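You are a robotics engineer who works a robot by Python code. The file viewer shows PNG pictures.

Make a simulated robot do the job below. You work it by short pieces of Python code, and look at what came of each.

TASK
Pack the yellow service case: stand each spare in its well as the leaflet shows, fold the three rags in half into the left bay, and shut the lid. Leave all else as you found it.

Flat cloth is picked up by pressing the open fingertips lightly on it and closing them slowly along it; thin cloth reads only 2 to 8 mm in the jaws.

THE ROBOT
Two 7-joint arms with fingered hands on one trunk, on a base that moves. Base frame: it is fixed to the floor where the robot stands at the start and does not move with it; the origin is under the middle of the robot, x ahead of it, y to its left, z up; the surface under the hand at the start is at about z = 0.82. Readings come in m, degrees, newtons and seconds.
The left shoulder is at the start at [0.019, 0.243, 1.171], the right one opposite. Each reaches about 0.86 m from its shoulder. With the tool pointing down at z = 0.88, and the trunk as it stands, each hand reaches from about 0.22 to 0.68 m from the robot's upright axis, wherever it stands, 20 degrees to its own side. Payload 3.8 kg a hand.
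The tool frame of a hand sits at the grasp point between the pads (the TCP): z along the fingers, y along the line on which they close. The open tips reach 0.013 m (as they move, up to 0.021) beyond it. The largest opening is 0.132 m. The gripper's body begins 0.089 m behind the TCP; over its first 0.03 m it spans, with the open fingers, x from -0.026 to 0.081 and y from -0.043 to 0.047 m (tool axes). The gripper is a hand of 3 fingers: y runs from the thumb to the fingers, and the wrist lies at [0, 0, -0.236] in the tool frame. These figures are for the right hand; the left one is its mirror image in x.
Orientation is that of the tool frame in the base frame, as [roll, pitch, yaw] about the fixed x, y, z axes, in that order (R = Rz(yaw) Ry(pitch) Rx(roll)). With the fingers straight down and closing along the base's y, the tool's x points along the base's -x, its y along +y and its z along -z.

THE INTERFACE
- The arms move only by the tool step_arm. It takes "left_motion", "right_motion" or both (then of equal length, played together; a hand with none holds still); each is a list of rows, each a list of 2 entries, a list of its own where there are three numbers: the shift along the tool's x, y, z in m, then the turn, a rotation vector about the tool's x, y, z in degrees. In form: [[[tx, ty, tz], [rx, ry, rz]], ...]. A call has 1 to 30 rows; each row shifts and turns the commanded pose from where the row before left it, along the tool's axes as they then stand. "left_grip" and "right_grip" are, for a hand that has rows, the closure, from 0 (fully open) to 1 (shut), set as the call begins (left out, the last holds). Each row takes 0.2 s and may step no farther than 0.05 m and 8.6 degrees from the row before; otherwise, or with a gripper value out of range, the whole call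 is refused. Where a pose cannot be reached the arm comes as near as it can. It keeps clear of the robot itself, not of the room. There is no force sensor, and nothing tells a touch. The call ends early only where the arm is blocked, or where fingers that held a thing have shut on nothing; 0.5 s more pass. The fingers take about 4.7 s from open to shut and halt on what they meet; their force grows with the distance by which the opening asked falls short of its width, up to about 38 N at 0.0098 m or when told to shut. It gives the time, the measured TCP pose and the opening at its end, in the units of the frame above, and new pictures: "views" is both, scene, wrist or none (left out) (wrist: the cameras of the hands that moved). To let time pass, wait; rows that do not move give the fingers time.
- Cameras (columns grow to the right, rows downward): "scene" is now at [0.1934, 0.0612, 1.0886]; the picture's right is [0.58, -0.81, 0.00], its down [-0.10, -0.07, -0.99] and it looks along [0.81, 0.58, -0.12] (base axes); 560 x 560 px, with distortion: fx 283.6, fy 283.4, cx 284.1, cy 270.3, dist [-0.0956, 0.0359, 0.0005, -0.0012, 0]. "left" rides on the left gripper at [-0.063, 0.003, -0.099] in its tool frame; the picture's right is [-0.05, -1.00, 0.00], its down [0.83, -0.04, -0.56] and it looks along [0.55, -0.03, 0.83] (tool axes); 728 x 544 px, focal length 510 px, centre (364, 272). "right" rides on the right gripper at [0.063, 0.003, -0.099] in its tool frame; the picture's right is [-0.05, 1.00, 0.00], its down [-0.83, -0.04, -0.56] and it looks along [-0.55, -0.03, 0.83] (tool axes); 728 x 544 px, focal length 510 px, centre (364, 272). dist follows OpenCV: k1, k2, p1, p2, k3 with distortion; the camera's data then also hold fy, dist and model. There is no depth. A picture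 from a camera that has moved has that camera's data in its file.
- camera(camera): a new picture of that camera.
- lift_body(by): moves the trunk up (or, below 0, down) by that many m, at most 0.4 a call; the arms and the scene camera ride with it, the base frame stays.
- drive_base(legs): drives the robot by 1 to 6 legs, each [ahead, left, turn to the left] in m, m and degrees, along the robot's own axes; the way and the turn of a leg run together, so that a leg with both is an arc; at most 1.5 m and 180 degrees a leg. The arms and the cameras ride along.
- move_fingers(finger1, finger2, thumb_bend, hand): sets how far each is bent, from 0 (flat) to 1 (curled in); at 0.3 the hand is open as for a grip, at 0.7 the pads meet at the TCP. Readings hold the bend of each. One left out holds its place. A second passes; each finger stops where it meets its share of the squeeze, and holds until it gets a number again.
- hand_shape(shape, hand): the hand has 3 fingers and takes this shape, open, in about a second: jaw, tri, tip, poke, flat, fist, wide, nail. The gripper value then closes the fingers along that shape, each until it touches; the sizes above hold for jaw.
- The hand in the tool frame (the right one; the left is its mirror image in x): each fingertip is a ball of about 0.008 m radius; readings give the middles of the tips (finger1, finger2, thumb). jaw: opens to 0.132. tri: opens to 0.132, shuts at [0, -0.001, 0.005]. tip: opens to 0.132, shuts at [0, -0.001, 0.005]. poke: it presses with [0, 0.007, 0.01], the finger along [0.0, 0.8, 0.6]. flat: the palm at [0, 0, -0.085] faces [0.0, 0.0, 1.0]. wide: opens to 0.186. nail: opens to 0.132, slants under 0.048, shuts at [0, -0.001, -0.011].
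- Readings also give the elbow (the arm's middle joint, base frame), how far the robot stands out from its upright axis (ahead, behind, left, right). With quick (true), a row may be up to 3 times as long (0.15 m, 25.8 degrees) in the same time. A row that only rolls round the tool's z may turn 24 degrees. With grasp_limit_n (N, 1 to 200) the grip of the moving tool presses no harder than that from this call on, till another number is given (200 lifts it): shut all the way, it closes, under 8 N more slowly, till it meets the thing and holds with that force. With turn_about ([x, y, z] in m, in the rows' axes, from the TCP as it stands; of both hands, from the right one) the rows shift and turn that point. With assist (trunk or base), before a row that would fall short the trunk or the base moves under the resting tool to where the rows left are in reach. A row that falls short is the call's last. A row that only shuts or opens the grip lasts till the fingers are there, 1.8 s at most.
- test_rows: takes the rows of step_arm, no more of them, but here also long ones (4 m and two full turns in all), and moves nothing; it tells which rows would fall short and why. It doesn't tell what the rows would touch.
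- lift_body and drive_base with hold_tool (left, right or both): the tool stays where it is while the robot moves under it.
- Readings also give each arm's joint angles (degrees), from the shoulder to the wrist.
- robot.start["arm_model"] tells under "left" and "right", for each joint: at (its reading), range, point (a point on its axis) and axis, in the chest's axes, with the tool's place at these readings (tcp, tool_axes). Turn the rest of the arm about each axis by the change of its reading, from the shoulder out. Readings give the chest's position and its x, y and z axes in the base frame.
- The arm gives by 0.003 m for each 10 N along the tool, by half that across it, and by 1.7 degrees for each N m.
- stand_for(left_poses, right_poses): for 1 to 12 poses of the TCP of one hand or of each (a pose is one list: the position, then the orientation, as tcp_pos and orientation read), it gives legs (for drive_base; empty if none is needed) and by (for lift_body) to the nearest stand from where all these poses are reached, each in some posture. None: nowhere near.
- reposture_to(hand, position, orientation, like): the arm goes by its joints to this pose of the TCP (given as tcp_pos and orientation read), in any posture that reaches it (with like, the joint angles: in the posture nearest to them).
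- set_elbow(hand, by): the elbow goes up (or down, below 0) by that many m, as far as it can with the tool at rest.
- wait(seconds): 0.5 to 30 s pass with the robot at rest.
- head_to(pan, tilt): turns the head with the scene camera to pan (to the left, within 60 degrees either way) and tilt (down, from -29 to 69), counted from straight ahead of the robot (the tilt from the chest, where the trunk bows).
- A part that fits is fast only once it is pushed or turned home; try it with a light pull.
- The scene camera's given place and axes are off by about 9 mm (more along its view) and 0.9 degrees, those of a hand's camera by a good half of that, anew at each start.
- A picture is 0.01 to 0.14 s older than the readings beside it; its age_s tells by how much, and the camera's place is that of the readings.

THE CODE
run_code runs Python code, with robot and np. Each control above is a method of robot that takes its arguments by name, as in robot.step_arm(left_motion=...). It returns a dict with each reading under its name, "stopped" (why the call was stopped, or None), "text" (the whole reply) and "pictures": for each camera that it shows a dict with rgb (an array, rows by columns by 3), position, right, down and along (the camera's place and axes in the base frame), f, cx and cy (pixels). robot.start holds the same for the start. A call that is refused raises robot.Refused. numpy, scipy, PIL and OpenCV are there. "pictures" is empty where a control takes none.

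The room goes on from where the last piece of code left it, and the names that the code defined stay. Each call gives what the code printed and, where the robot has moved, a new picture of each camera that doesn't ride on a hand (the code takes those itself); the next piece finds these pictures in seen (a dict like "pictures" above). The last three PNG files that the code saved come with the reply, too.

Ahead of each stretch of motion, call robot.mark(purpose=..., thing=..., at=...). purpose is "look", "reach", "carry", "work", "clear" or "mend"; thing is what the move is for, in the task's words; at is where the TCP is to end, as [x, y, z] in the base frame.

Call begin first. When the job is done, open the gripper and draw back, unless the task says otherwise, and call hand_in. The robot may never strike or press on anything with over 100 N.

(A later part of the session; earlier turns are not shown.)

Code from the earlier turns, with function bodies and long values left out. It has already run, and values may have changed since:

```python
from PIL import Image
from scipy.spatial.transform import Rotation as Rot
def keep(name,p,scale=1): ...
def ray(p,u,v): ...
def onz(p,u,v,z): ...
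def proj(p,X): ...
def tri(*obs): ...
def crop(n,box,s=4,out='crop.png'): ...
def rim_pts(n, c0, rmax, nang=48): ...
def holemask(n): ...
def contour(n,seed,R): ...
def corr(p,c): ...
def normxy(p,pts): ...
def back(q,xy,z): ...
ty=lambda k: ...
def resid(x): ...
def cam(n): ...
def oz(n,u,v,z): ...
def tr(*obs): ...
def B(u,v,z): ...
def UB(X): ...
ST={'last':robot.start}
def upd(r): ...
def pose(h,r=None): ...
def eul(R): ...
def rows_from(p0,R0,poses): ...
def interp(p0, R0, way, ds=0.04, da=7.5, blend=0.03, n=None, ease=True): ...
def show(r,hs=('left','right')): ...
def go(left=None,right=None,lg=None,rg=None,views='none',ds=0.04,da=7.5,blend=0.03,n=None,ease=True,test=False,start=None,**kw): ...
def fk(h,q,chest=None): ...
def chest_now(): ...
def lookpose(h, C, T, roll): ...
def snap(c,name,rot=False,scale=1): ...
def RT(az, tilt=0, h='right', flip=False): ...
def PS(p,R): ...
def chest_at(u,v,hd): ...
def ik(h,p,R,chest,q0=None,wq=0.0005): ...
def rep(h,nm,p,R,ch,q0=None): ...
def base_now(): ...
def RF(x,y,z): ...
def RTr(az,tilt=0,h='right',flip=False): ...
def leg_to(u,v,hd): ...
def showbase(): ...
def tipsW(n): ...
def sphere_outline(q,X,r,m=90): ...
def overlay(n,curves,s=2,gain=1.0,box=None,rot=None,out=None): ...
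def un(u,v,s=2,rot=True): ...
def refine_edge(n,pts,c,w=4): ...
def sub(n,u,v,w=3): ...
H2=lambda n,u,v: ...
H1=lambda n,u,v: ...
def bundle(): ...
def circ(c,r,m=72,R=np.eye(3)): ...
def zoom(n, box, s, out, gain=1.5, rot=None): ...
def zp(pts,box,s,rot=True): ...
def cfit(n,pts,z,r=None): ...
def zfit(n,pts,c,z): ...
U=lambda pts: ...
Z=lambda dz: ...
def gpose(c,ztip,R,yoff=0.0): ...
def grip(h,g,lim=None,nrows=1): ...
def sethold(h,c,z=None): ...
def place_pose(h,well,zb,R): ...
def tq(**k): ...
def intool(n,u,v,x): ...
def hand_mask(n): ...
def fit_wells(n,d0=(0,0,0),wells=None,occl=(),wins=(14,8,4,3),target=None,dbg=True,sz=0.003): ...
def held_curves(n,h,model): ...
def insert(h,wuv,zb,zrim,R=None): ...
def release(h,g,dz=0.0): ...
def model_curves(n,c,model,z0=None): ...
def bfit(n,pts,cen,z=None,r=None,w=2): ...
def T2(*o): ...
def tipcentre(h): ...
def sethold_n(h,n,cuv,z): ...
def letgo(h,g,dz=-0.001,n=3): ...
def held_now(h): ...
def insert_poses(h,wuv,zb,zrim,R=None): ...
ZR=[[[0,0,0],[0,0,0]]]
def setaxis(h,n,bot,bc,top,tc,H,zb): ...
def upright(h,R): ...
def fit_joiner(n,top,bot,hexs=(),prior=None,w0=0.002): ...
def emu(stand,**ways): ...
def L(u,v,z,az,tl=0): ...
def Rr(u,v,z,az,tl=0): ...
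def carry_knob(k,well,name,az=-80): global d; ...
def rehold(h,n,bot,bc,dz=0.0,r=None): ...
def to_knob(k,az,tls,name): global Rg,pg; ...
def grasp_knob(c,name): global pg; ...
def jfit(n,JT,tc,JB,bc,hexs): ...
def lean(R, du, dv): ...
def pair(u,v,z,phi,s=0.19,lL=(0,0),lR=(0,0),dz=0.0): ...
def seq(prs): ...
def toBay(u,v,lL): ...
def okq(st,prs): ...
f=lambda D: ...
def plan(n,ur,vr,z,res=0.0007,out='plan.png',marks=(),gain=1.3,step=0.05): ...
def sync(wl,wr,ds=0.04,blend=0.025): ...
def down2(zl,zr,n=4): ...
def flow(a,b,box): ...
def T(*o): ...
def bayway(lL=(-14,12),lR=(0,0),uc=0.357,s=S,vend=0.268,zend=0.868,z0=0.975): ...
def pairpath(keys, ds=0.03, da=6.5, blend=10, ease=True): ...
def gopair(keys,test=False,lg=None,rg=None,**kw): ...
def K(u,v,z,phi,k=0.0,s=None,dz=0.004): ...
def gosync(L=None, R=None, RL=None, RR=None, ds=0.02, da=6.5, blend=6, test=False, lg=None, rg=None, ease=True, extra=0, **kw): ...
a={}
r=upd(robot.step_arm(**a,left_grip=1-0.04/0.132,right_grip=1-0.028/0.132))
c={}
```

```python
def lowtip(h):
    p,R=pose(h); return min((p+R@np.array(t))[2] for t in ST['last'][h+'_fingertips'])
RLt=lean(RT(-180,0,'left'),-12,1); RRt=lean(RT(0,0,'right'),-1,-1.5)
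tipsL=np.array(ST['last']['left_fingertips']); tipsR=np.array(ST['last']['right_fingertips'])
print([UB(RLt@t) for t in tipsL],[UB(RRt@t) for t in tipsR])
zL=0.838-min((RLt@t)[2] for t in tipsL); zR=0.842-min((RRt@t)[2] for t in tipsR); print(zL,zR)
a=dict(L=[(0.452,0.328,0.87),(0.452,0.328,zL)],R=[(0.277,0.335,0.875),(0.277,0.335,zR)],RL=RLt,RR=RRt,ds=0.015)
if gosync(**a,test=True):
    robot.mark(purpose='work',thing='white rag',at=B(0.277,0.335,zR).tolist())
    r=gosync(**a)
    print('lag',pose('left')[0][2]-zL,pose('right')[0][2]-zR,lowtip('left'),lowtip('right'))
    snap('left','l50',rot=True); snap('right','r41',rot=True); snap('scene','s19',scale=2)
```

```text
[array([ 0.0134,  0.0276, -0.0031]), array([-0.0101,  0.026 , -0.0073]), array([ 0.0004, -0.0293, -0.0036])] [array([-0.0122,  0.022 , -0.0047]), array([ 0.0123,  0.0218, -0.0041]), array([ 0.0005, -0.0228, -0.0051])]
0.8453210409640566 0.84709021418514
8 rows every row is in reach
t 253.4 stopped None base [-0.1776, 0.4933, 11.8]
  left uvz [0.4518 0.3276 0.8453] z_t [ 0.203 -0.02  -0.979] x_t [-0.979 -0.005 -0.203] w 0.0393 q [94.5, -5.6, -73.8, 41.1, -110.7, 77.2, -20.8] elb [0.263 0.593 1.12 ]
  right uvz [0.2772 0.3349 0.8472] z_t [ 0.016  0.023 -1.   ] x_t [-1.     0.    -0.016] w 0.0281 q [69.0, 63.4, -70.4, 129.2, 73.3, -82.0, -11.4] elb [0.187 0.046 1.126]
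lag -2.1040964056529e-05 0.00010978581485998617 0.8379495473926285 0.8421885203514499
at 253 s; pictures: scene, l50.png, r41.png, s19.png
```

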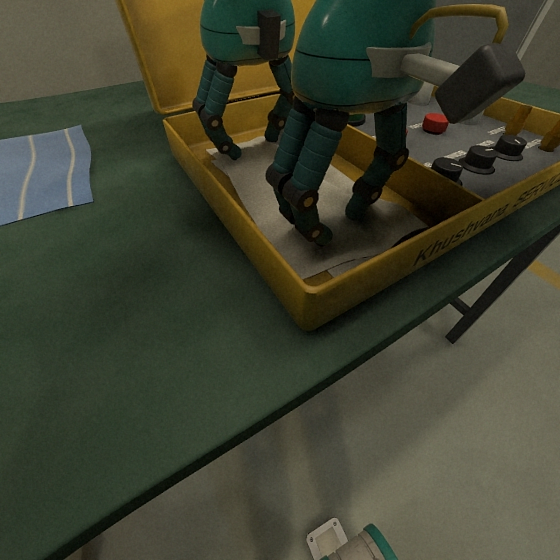

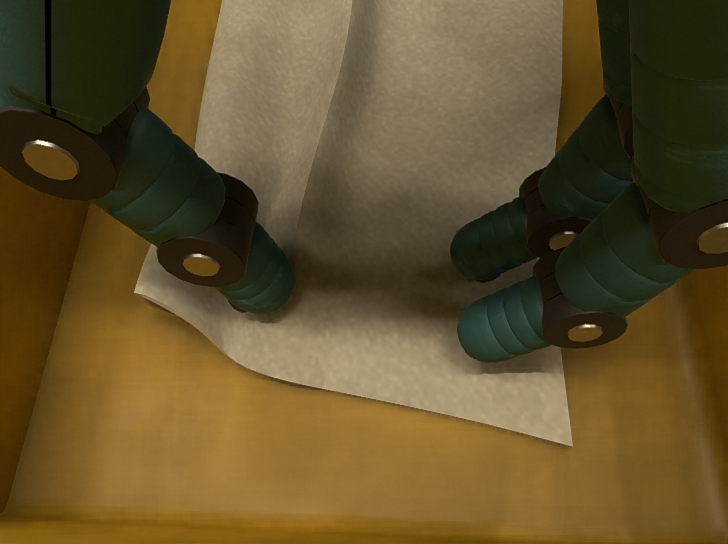

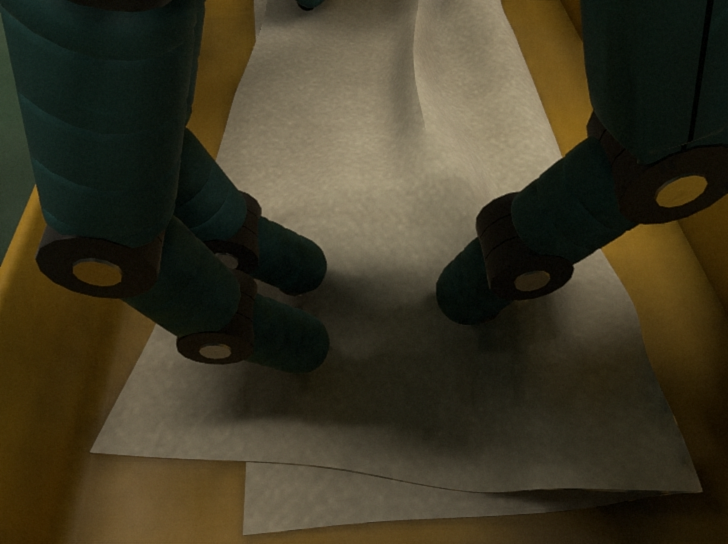

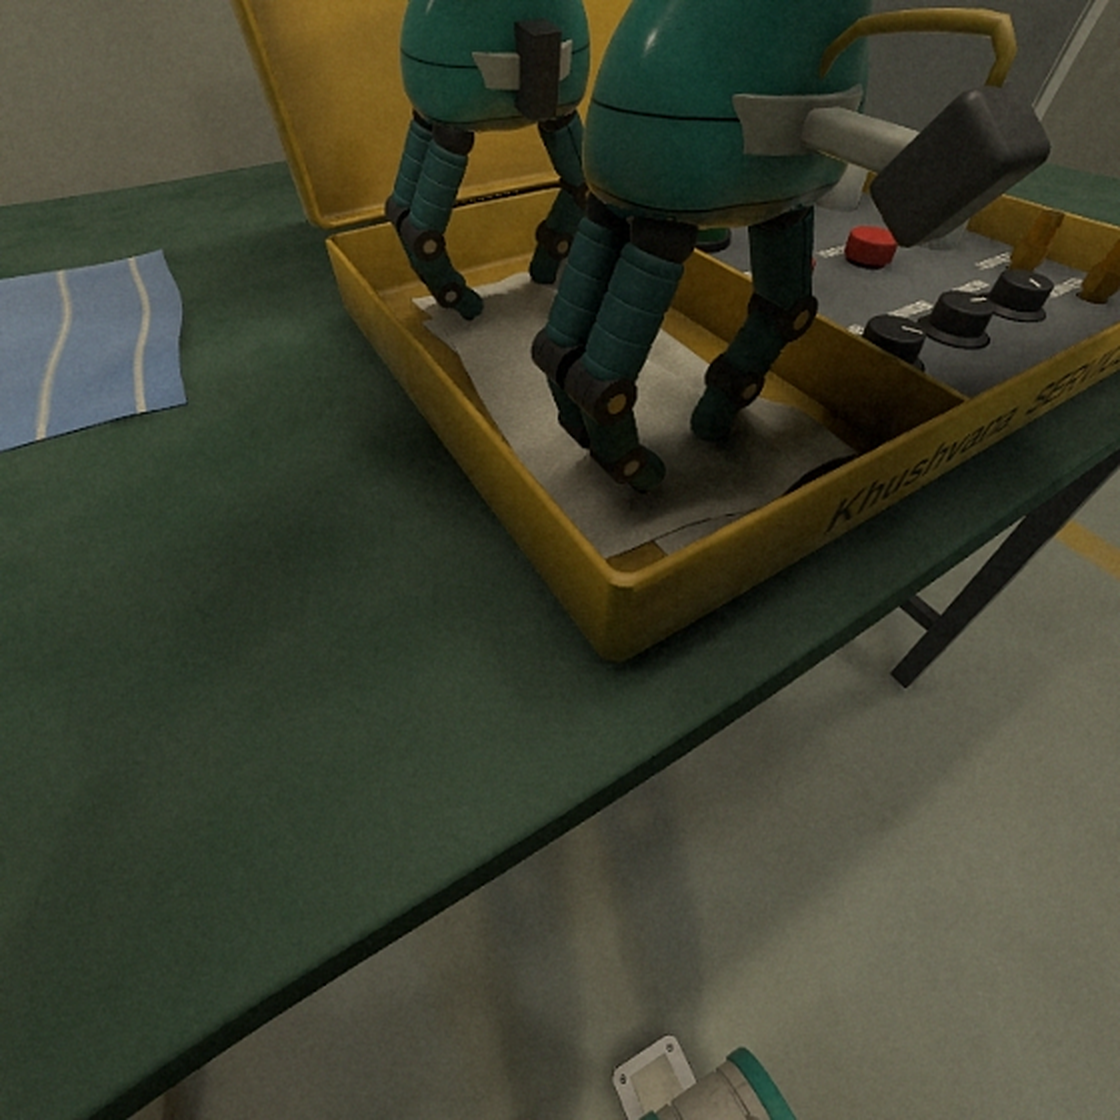

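```python
zL-=0.0025; zR-=0.0025
r=down2(zL,zR,2); print(lowtip('left'),lowtip('right'))
```

```text
t 254.1 stopped None base [-0.1776, 0.4933, 11.8]
  left uvz [0.4518 0.3277 0.8444] z_t [ 0.203 -0.018 -0.979] x_t [-0.979 -0.003 -0.203] w 0.0395 q [94.5, -5.9, -73.9, 40.6, -110.7, 77.1, -21.0] elb [0.262 0.592 1.12 ]
  right uvz [0.2772 0.3349 0.8458] z_t [ 0.017  0.023 -1.   ] x_t [-1.     0.    -0.017] w 0.0283 q [68.8, 63.3, -70.5, 129.0, 73.0, -81.9, -11.4] elb [0.187 0.046 1.125]
lag 0.0015789590359434058 0.001209785814859976
[[-0.0125, 0.0277, 0.0053], [0.0118, 0.0271, 0.0038], [0.0004, -0.0292, 0.0041]] [[0.0123, 0.0219, 0.0051], [-0.0122, 0.0217, 0.0049], [-0.0004, -0.0229, 0.0045]]
0.8377773076362871 0.8407893636056432
at 254 s; pictures: scene
```

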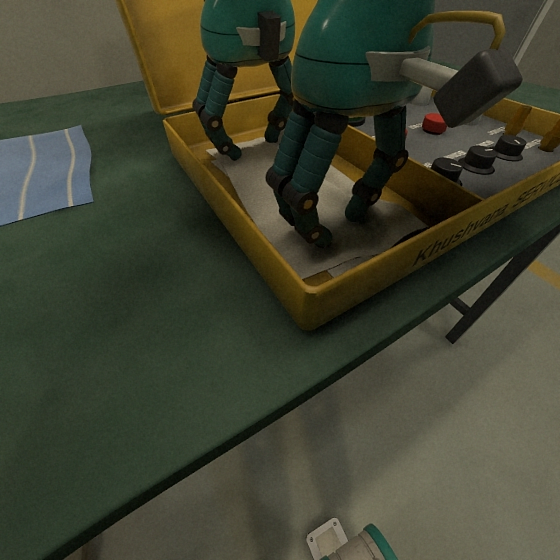

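```python
def slide(dl=None,dr=None,yl=0,yr=0,n=5,**kw):
    a={}
    for h,d,y in (('left',dl,yl),('right',dr,yr)):
        if d is None: continue
        p,R=pose(h); ts=(1-np.cos(np.linspace(0,np.pi,n+1)[1:]))/2
        a[h+'_motion']=rows_from(p,R,[(p+B(*d)*t,Rot.from_euler('z',y*t,degrees=True).as_matrix()@R) for t in ts])
    r=upd(robot.step_arm(**a,**kw)); show(r); return r
r=slide((-0.009,0,0),(-0.007,-0.014,0),0,4.5)
snap('left','l51',rot=True); snap('right','r42',rot=True); snap('scene','s20',scale=2)
```

```text
t 255.5 stopped None base [-0.1776, 0.4933, 11.8]
  left uvz [0.4437 0.3277 0.8452] z_t [ 0.203 -0.017 -0.979] x_t [-0.979 -0.003 -0.203] w 0.0395 q [94.2, -4.8, -74.3, 44.2, -111.1, 78.0, -18.6] elb [0.265 0.596 1.119]
  right uvz [0.2702 0.3218 0.8457] z_t [ 0.021  0.026 -0.999] x_t [-0.997 -0.077 -0.023] w 0.0278 q [67.9, 66.4, -70.6, 131.0, 72.8, -80.4, -16.6] elb [0.176 0.034 1.131]
at 255 s; pictures: scene, l51.png, r42.png, s20.png
```

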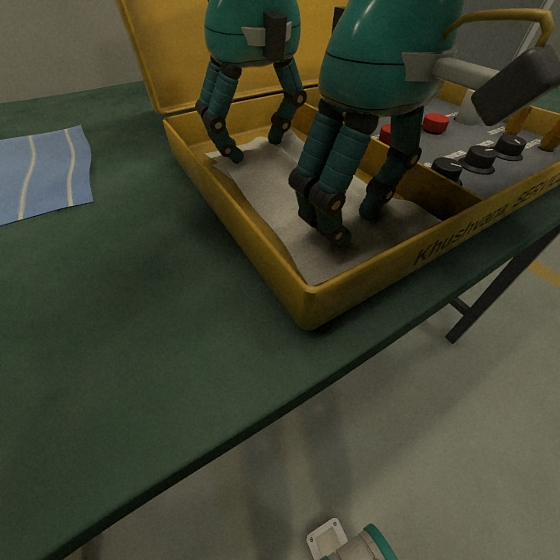

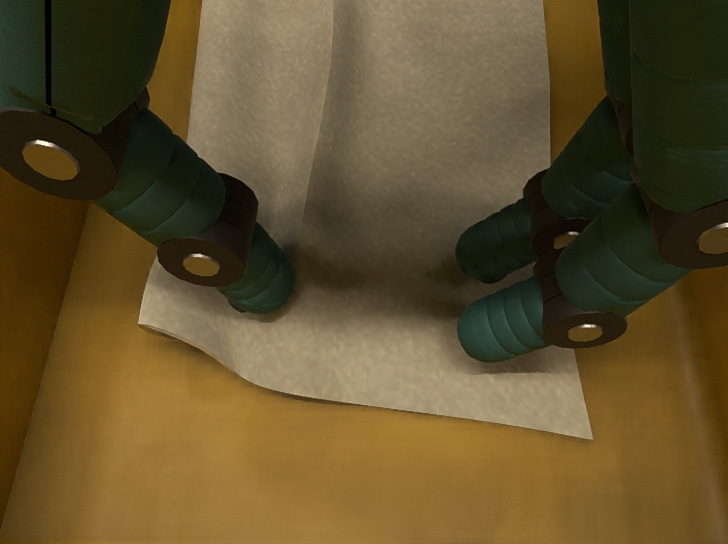

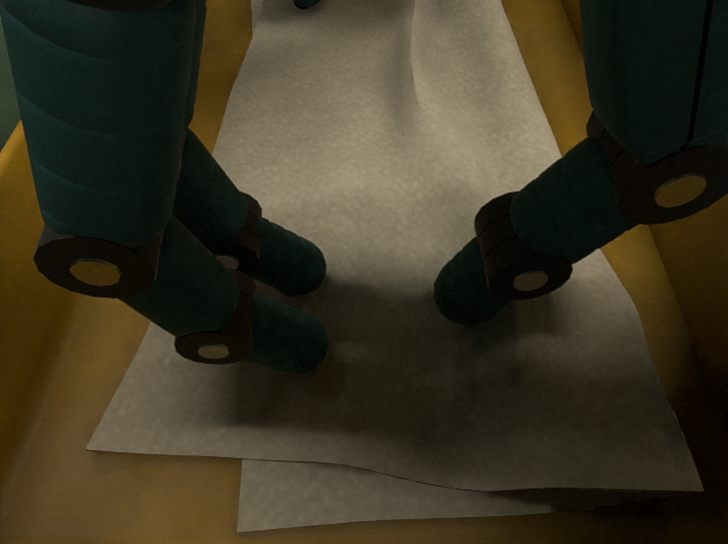

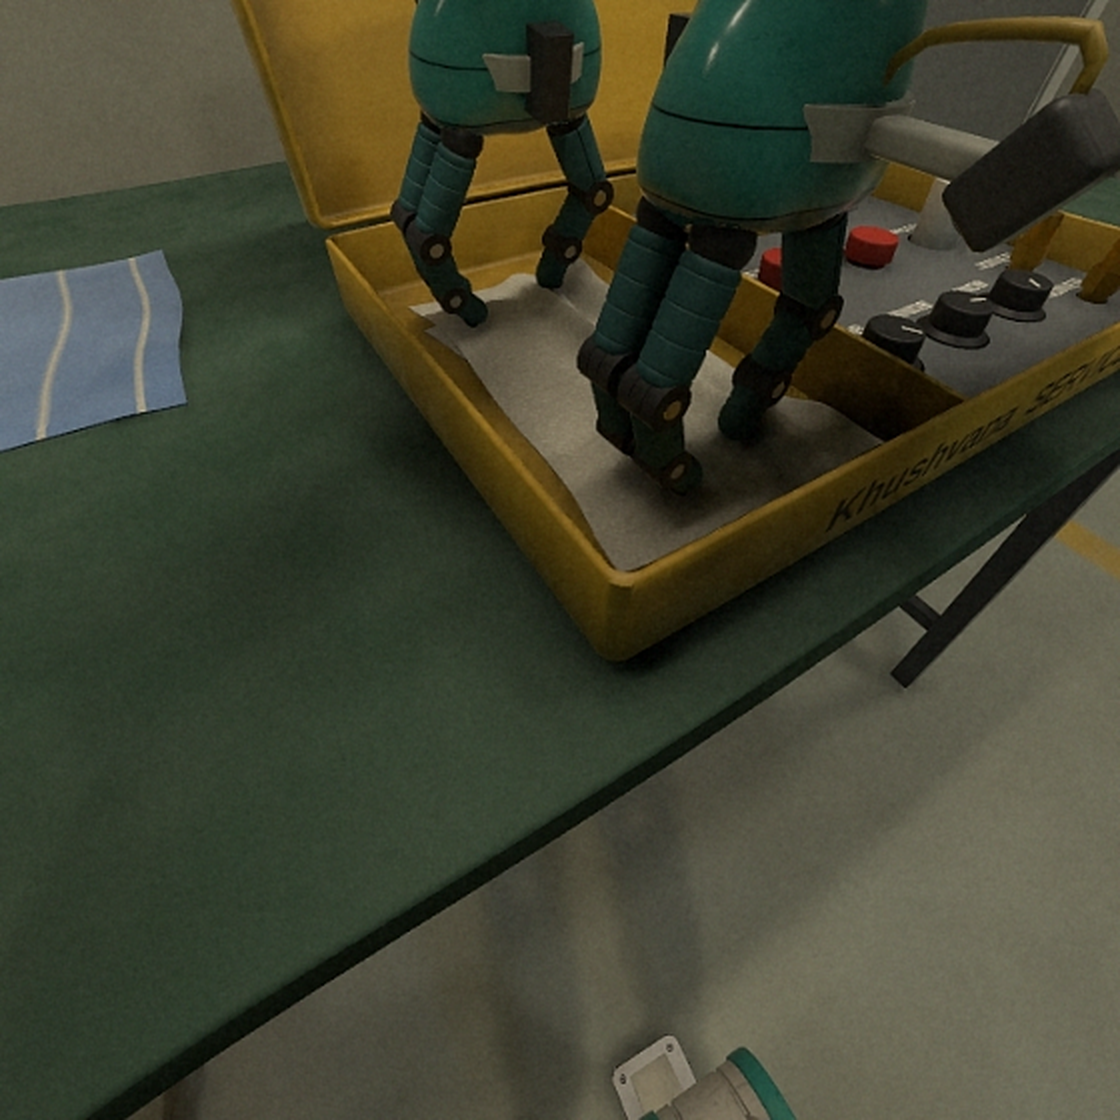

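```python
def pr(k):
    k=np.array(k,float); return pair(k[0],k[1],k[2],k[3],k[4],k[5:7],k[7:9],k[9])
def viaKeys(keys):
    ps=[pr(k) for k in keys]
    return dict(L=[tuple(UB(a[0])) for a,b in ps],R=[tuple(UB(b[0])) for a,b in ps],RL=[a[1] for a,b in ps],RR=[b[1] for a,b in ps])
a=viaKeys([K(0.345,0.35,0.915,0,0.8),K(0.342,0.47,0.935,0,0.8),K(0.33,0.66,0.94,45,0.4),K(0.318,0.857,0.935,90,0,s=0.19)])
pL,RL=pose('left'); pR,RR=pose('right')
a['L']=[tuple(UB(pL+Z(0.025)))]+a['L']; a['R']=[tuple(UB(pR+Z(0.025)))]+a['R']; a['RL']=[RL]+a['RL']; a['RR']=[RR]+a['RR']
if gosync(**a,ds=0.04,da=7.5,test=True):
    robot.mark(purpose='clear',thing='white rag',at=(pL+Z(0.025)).tolist())
    r=upd(robot.step_arm(left_motion=rows_from(pL,RL,[(pL+Z(0.008),RL),(pL+Z(0.025),RL)]),right_motion=rows_from(pR,RR,[(pR+Z(0.008),RR),(pR+Z(0.025),RR)])))
    snap('right','r43',rot=True)
    for k in ('L','R','RL','RR'): a[k]=a[k][1:]
    robot.mark(purpose='reach',thing='orange rag',at=B(0.318,0.952,0.94).tolist())
    r=gosync(**a,ds=0.04,da=7.5,lg=1-0.075/0.132,rg=1-0.075/0.132)
    snap('left','l52',rot=True); snap('right','r44',rot=True)
```

```text
19 rows every row is in reach
t 260.9 stopped None base [-0.1776, 0.4933, 11.8]
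  left uvz [0.32   0.9522 0.9404] z_t [-0.002  0.002 -1.   ] x_t [-0.002 -1.    -0.002] w 0.0749 q [49.7, 104.1, -48.5, 114.5, -80.7, 75.0, 29.3] elb [0.054 1.068 1.249]
  right uvz [0.3172 0.7616 0.9442] z_t [-0.002  0.002 -1.   ] x_t [-0.    -1.    -0.002] w 0.0741 q [107.6, -11.5, -69.2, 49.9, 86.5, -90.5, -99.9] elb [0.237 0.473 1.179]
at 261 s; pictures: scene, r43.png, l52.png, r44.png
```

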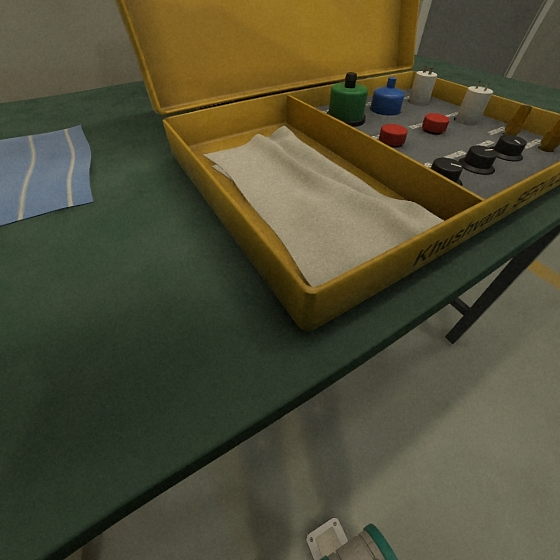

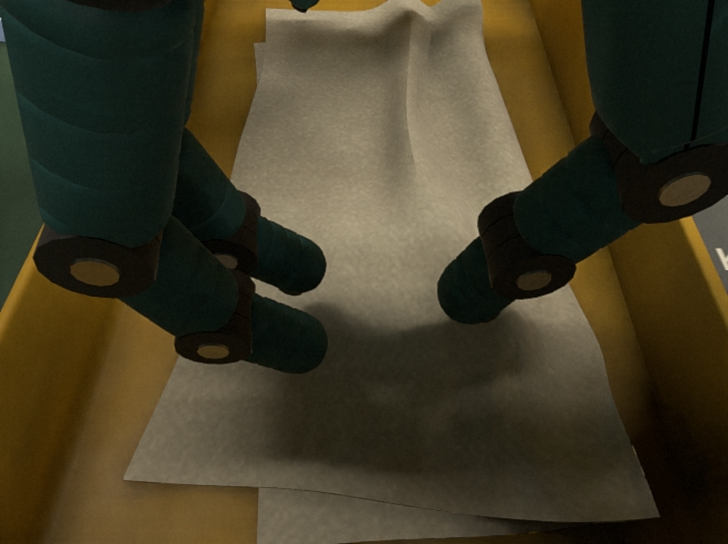

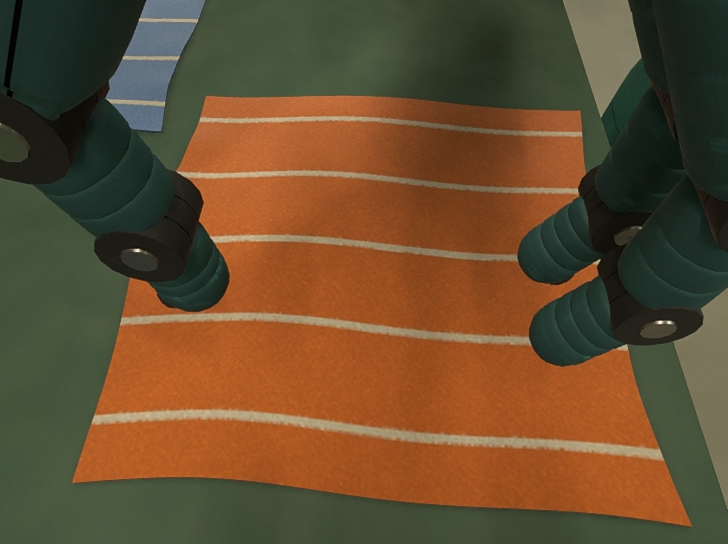

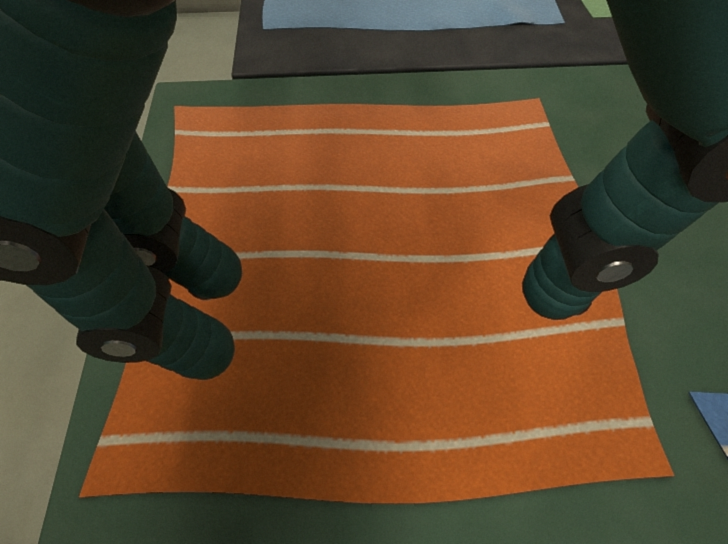

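```python
cs={'farL':((73,482),(540,98)),'nearL':((691,525),(174,106)),'farR':((206,96),(674,476)),'nearR':((581,111),(80,496))}
for k,(l,r_) in cs.items():
    print(k,T(('l52',*un(*l,1)),('r44',*un(*r_,1))),UB(oz('l52',*un(*l,1),0.821)),UB(oz('r44',*un(*r_,1),0.825)))
i1=plan('l52',(0.17,0.47),(0.71,1.01),0.821,res=0.0005,out='p1.png',step=0.02); i2=plan('r44',(0.17,0.47),(0.71,1.01),0.825,res=0.0005,out='p2.png',step=0.02)
Image.fromarray(np.hstack([i1,i2])).save('plan.png')
```

```text
farL (array([0.4441, 0.9802, 0.8262]), [0.0029, 0.0029]) [0.4436 0.9797 0.821 ] [0.4482 0.9835 0.825 ]
nearL (array([0.1962, 0.9882, 0.8269]), [0.0012, 0.0012]) [0.1942 0.9873 0.821 ] [0.1939 0.9915 0.825 ]
farR (array([0.4404, 0.7335, 0.8254]), [0.0021, 0.0021]) [0.4403 0.7292 0.821 ] [0.4431 0.7337 0.825 ]
nearR (array([0.1893, 0.7409, 0.8235]), [0.0013, 0.0013]) [0.1862 0.737  0.821 ] [0.1915 0.7404 0.825 ]
at 261 s; pictures: p1.png, p2.png, plan.png
```

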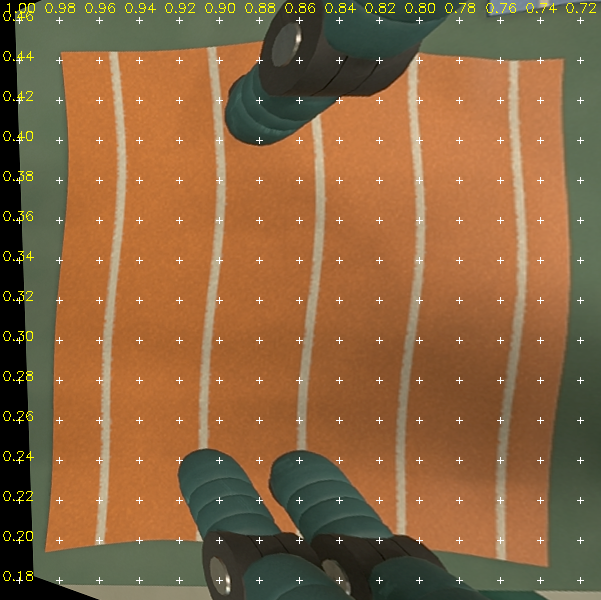

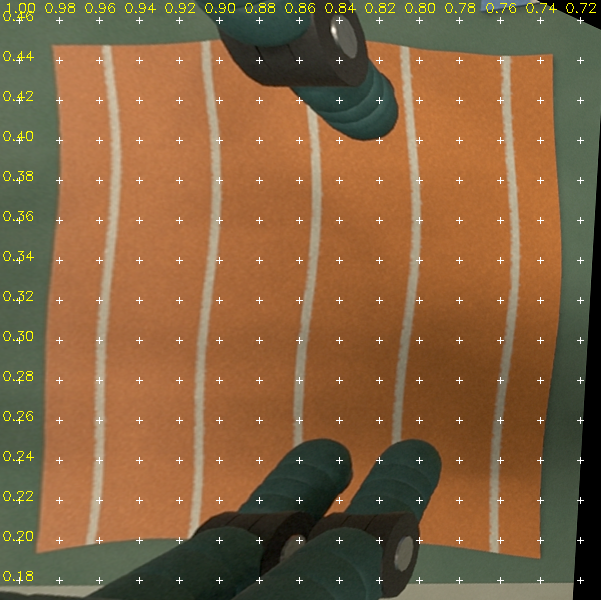

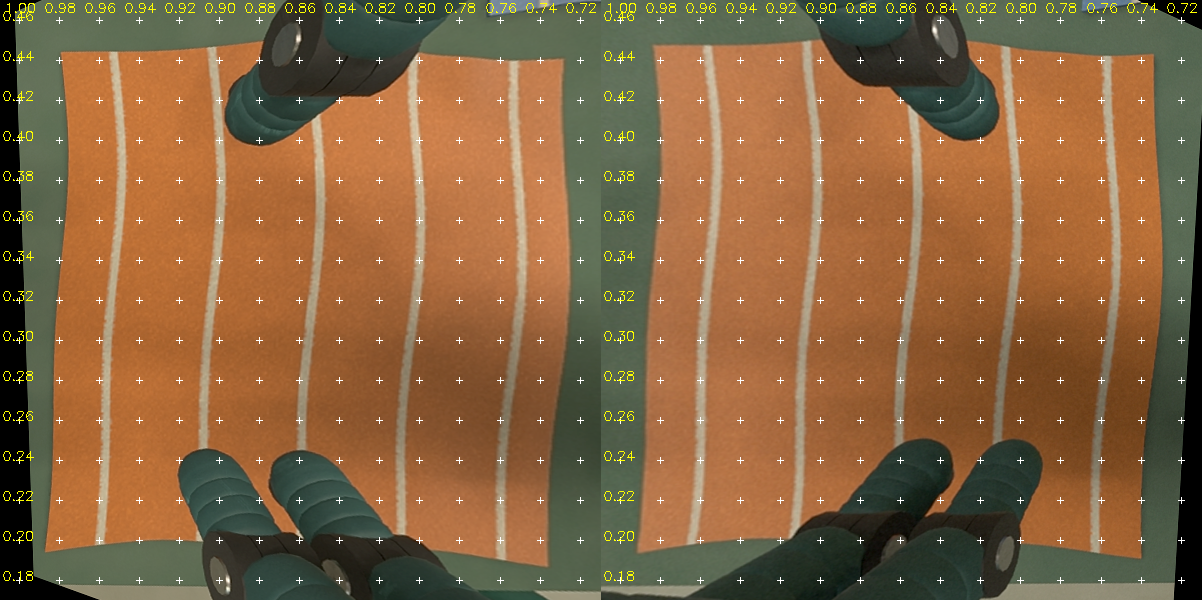

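```python
RLp=lean(RT(-91.5,0,'left'),1.2,0); RRp=lean(RT(88.5,0,'right'),1.2,0)
zL,zR=0.8335,0.837
a=dict(L=[(0.311,0.951,0.87),(0.311,0.951,zL+0.006)],R=[(0.3055,0.763,0.874),(0.3055,0.763,zR+0.006)],RL=RLp,RR=RRp,ds=0.025)
if gosync(**a,test=True):
    robot.mark(purpose='reach',thing='orange rag',at=B(0.311,0.951,zL).tolist())
    r=gosync(**a); r=down2(zL,zR,3); print(lowtip('left'),lowtip('right'))
    snap('left','l53',rot=True); snap('right','r45',rot=True)
```

```text
6 rows every row is in reach
t 262.5 stopped None base [-0.1776, 0.4933, 11.8]
  left uvz [0.3111 0.9505 0.84  ] z_t [-0.017  0.004 -1.   ] x_t [-0.024 -1.    -0.003] w 0.0749 q [42.2, 95.9, -53.8, 112.6, -92.0, 66.4, 31.3] elb [0.072 1.072 1.201]
  right uvz [0.3056 0.7636 0.8427] z_t [-0.021  0.002 -1.   ] x_t [-0.019 -1.    -0.002] w 0.0741 q [98.2, -16.3, -77.2, 45.2, 83.1, -82.1, -100.5] elb [0.224 0.48  1.125]
t 263.4 stopped None base [-0.1776, 0.4933, 11.8]
  left uvz [0.3114 0.9507 0.8334] z_t [-0.017  0.004 -1.   ] x_t [-0.024 -1.    -0.003] w 0.0749 q [41.9, 95.2, -54.1, 112.1, -92.8, 65.9, 31.4] elb [0.073 1.071 1.197]
  right uvz [0.3051 0.7637 0.8374] z_t [-0.023  0.002 -1.   ] x_t [-0.019 -1.    -0.002] w 0.0741 q [97.7, -16.7, -77.5, 44.5, 82.9, -81.7, -100.8] elb [0.222 0.482 1.122]
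lag -9.999999999998899e-05 0.00040000000000006697
[[-0.0126, 0.045, 0.0055], [0.0118, 0.0452, 0.0047], [-0.0003, -0.046, 0.0039]] [[0.0122, 0.0447, 0.0053], [-0.0111, 0.0449, 0.0048], [-0.0005, -0.0462, 0.0041]]
0.828698859135713 0.8322537809943763
at 263 s; pictures: scene, l53.png, r45.png
```

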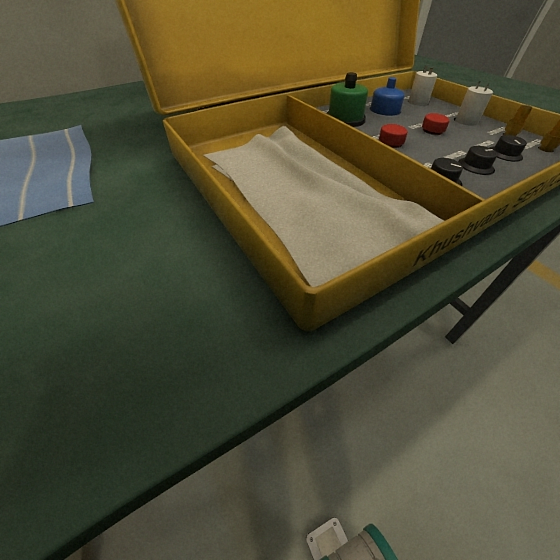

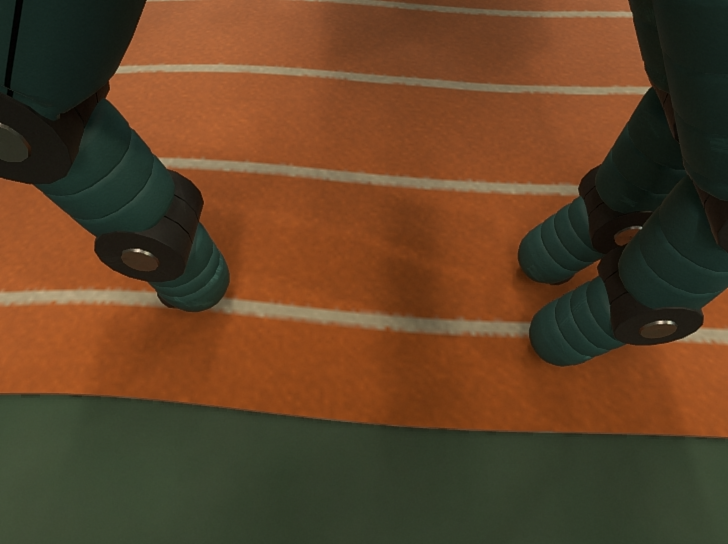

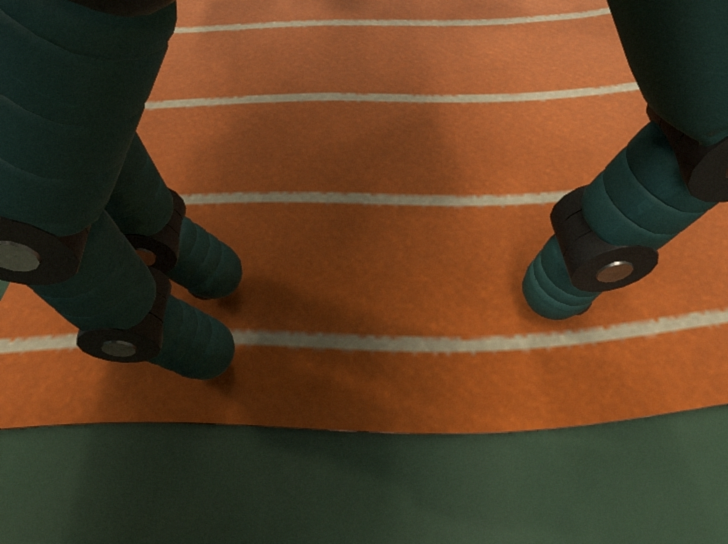

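```python
def press(dl,dr):
    a={};z0={}
    for h,d in (('left',dl),('right',dr)):
        if d is None: continue
        p,R=pose(h); z0[h]=p[2]; a[h+'_motion']=rows_from(p,R,[(p-Z(d),R)])
    r=upd(robot.step_arm(**a)); print({h:(round(z0[h]-pose(h)[0][2],4),round(pose(h)[0][2],4),r[h+'_fingertips']) for h in z0}); return r
r=press(0.002,0.0015)
```

```text
{'left': (np.float64(0.0009), np.float64(0.8325), [[-0.0126, 0.045, 0.0049], [0.0118, 0.0452, 0.0047], [-0.0003, -0.046, 0.0039]]), 'right': (np.float64(0.001), np.float64(0.8364), [[0.0122, 0.0447, 0.0053], [-0.0111, 0.0449, 0.0048], [-0.0006, -0.0467, 0.0045]])}
at 264 s; pictures: scene
```

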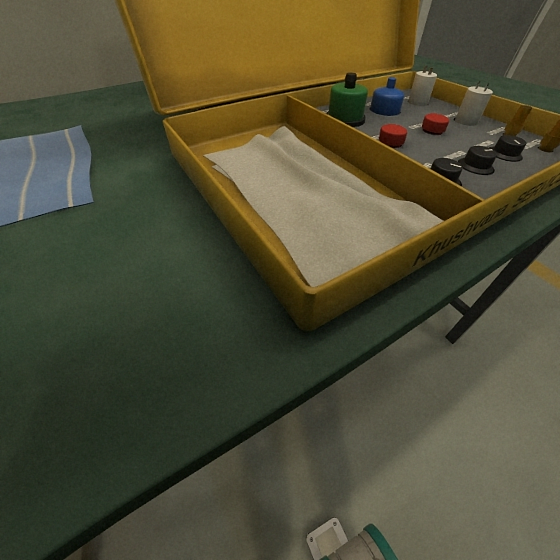

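```python
robot.mark(purpose='work',thing='orange rag',at=B(0.311,0.951,0.832).tolist())
rows=[[[0,0,0.0005],[0,0,0]]]+[[[0,0,0],[0,0,0]]]*7
r=upd(robot.step_arm(left_motion=rows,right_motion=rows,left_grip=1-0.03/0.132,right_grip=1-0.03/0.132,grasp_limit_n=20)); show(r); print(r['left_fingertips'],r['right_fingertips'])
snap('left','l54',rot=True); snap('right','r46',rot=True)
```

```text
t 265.6 stopped stopped in row 3 (right hand): the held thing left the tool; the commanded pose is now the measured one base [-0.1776, 0.4933, 11.8]
  left uvz [0.3113 0.9503 0.8307] z_t [-0.021 -0.003 -1.   ] x_t [-0.026 -1.     0.003] w 0.0229 q [41.7, 94.8, -54.1, 111.6, -92.5, 65.8, 30.9] elb [0.074 1.071 1.195]
  right uvz [0.3049 0.7638 0.8362] z_t [-0.021  0.002 -1.   ] x_t [-0.019 -1.    -0.002] w 0.0289 q [97.6, -16.8, -77.6, 44.5, 82.7, -81.6, -100.8] elb [0.222 0.482 1.121]
[[-0.0119, 0.0087, 0.0019], [0.0118, 0.0041, 0.0002], [0.0006, -0.0111, -0.002]] [[0.0123, 0.0194, 0.0046], [-0.0129, 0.0209, 0.0048], [-0.0005, -0.022, 0.0034]]
at 267 s; pictures: scene, l54.png, r46.png
```

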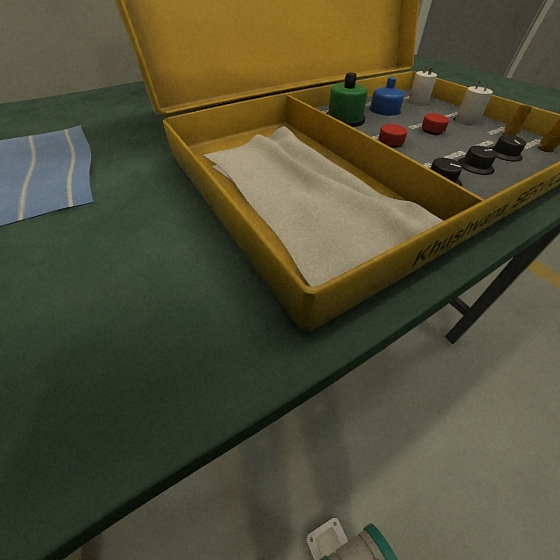

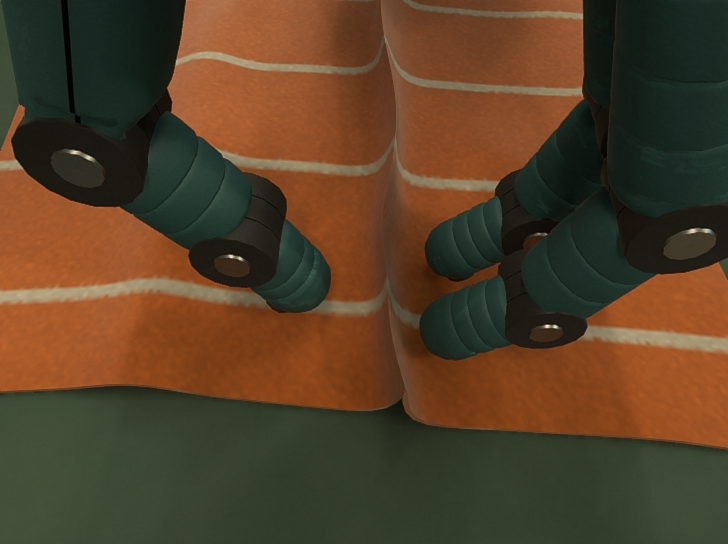

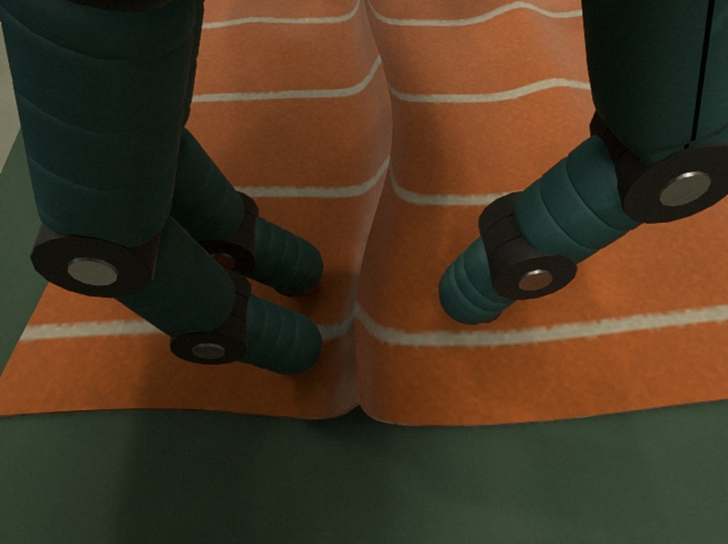

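```python
r=robot.camera(camera='left'); print([k for k in r.keys()]); print(r['text'][:1200])
```

```text
['stopped', 'text', 'taken', 'pictures']
taken
at 267 s; pictures: none, as the robot has not moved
```

```python
print(ST['last']['text'][:1500])
snap('left','l55',rot=True); snap('right','r47',rot=True)
```

```text
time_s: 265.6
left_tcp_pos: [0.0704, 0.9975, 0.8307]
left_orientation: [178.8, -0.2, -77.4]
left_grip_width: 0.0229
left_shape: tip
left_bend: [0.71, 0.72, 0.63]
left_fingertips: [[-0.0119, 0.0087, 0.0019], [0.0118, 0.0041, 0.0002], [0.0006, -0.0111, -0.002]]
left_joint angles: [41.7, 94.8, -54.1, 111.6, -92.5, 65.8, 30.9]
left_elbow: [-0.189, 1.057, 1.1952]
right_tcp_pos: [0.1096, 0.8151, 0.8362]
right_orientation: [178.8, 0.1, -77.0]
right_grip_width: 0.0289
right_shape: jaw
right_bend: [0.63, 0.63, 0.61]
right_fingertips: [[0.0123, 0.0194, 0.0046], [-0.0129, 0.0209, 0.0048], [-0.0005, -0.022, 0.0034]]
right_joint angles: [97.6, -16.8, -77.6, 44.5, 82.7, -81.6, -100.8]
right_elbow: [0.0978, 0.5211, 1.121]
left joints allow a turn about the tool's z of: [200.0, -140.0]
right joints allow a turn about the tool's z of: [270.0, -70.0]
trunk travel left (down, up): [-0.469, 0.012]
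robot x, y, heading: [-0.1776, 0.4933, 11.8]
stands out: [0.42, 0.28, 0.62, 0.32]
chest position: [-0.1859, 0.4913, 1.1736]
chest axes: [[0.9623, 0.2032, -0.1809], [-0.2066, 0.9784, 0.0001], [0.177, 0.0373, 0.9835]]
head pan, tilt: [-30.0, 49.9]
stopped in row 3 (right hand): the held thing left the tool; the commanded pose is now the measured one
at 267 s; pictures: l55.png, r47.png
```

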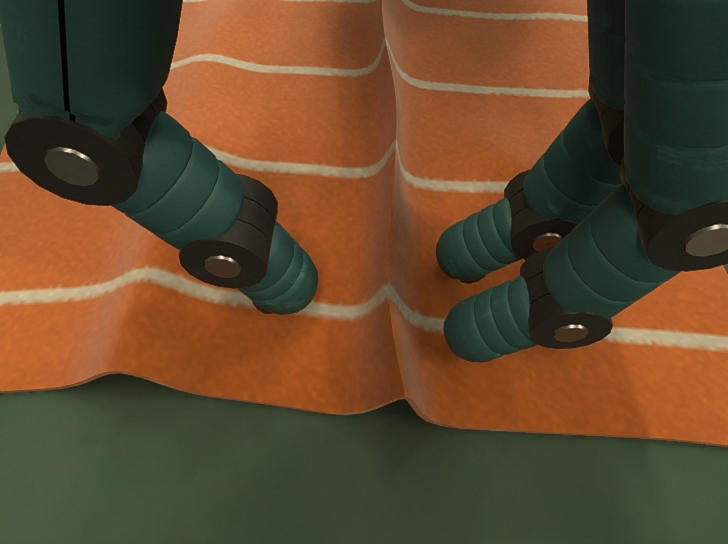

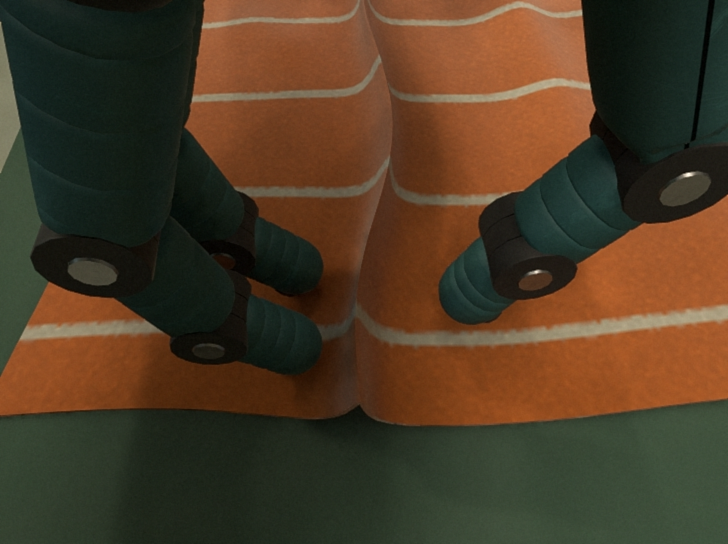

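```python
r=upd(robot.step_arm(left_motion=[[[0,0,-0.0005],[0,0,0]]]+ZR*8 if isinstance(ZR[0][0],list) else [[[0,0,-0.0005],[0,0,0]]]+[ZR]*8,
   right_motion=[[[0,0,0.0006],[0,0,0]]]+[[[0,0,0],[0,0,0]]]*8,left_grip=1.0,right_grip=1.0,grasp_limit_n=7)); show(r); print(r['left_fingertips'],r['right_fingertips'])
snap('left','l56',rot=True); snap('right','r48',rot=True)
```

```text
t 269.9 stopped None base [-0.1776, 0.4933, 11.8]
  left uvz [0.3105 0.9505 0.8332] z_t [-0.024  0.001 -1.   ] x_t [-0.023 -1.     0.   ] w 0.0016 q [41.9, 94.9, -54.1, 111.7, -92.3, 66.3, 31.1] elb [0.074 1.071 1.196]
  right uvz [0.3041 0.7637 0.8366] z_t [-0.023  0.004 -1.   ] x_t [-0.019 -1.    -0.003] w 0.0057 q [97.6, -16.8, -77.5, 44.5, 82.8, -81.6, -100.8] elb [0.222 0.482 1.121]
[[-0.0124, 0.0126, 0.0053], [0.0119, 0.0131, 0.0039], [0.0001, -0.0028, 0.0025]] [[0.0117, 0.011, 0.0034], [-0.0124, 0.0032, 0.0049], [-0.0006, -0.0098, 0.003]]
at 270 s; pictures: scene, l56.png, r48.png
```

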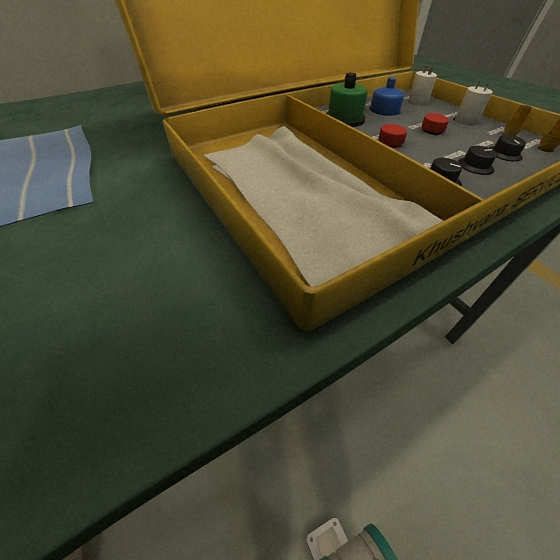

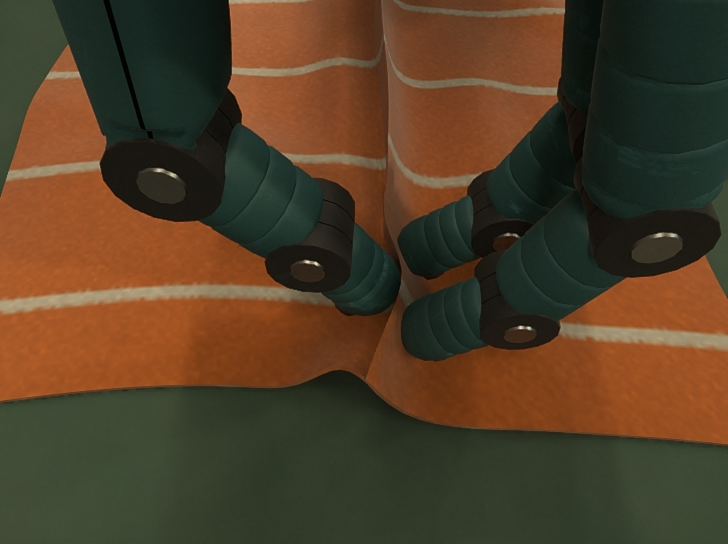

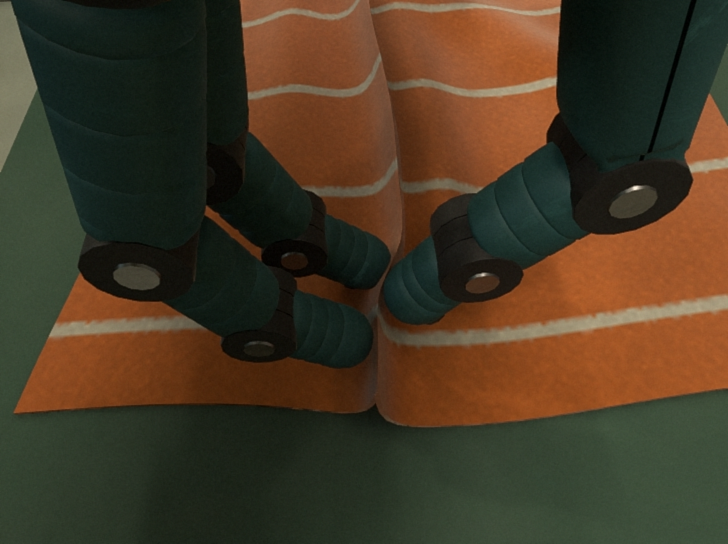

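```python
up=lambda d:[[0,0,-d],[0,0,0]]
rows=[up(0.0005),up(0.001),up(0.001),up(0),up(0.002),up(0.004),up(0.006),up(0.008),up(0.008),up(0.004)]
robot.mark(purpose='work',thing='orange rag',at=B(0.311,0.951,0.866).tolist())
r=upd(robot.step_arm(left_motion=rows,right_motion=rows,left_grip=1.0,right_grip=1.0,grasp_limit_n=12)); show(r); print(r['left_fingertips'],r['right_fingertips'])
snap('left','l57',rot=True); snap('right','r49',rot=True)
```

```text
t 272.2 stopped None base [-0.1776, 0.4933, 11.8]
  left uvz [0.3124 0.9499 0.8656] z_t [-0.021 -0.003 -1.   ] x_t [-0.026 -1.     0.003] w 0.0008 q [43.6, 98.1, -51.9, 113.4, -88.5, 68.7, 30.2] elb [0.068 1.071 1.214]
  right uvz [0.3056 0.7644 0.87  ] z_t [-0.021  0.002 -1.   ] x_t [-0.019 -1.    -0.002] w 0.0 q [100.5, -14.9, -74.6, 47.4, 83.7, -84.7, -99.4] elb [0.228 0.478 1.138]
[[-0.0123, 0.0115, 0.0058], [0.0123, 0.0113, 0.0041], [-0.0005, -0.002, 0.003]] [[0.0116, 0.0068, 0.0033], [-0.012, 0.0032, 0.0059], [0.0, -0.0068, 0.0021]]
at 272 s; pictures: scene, l57.png, r49.png
```

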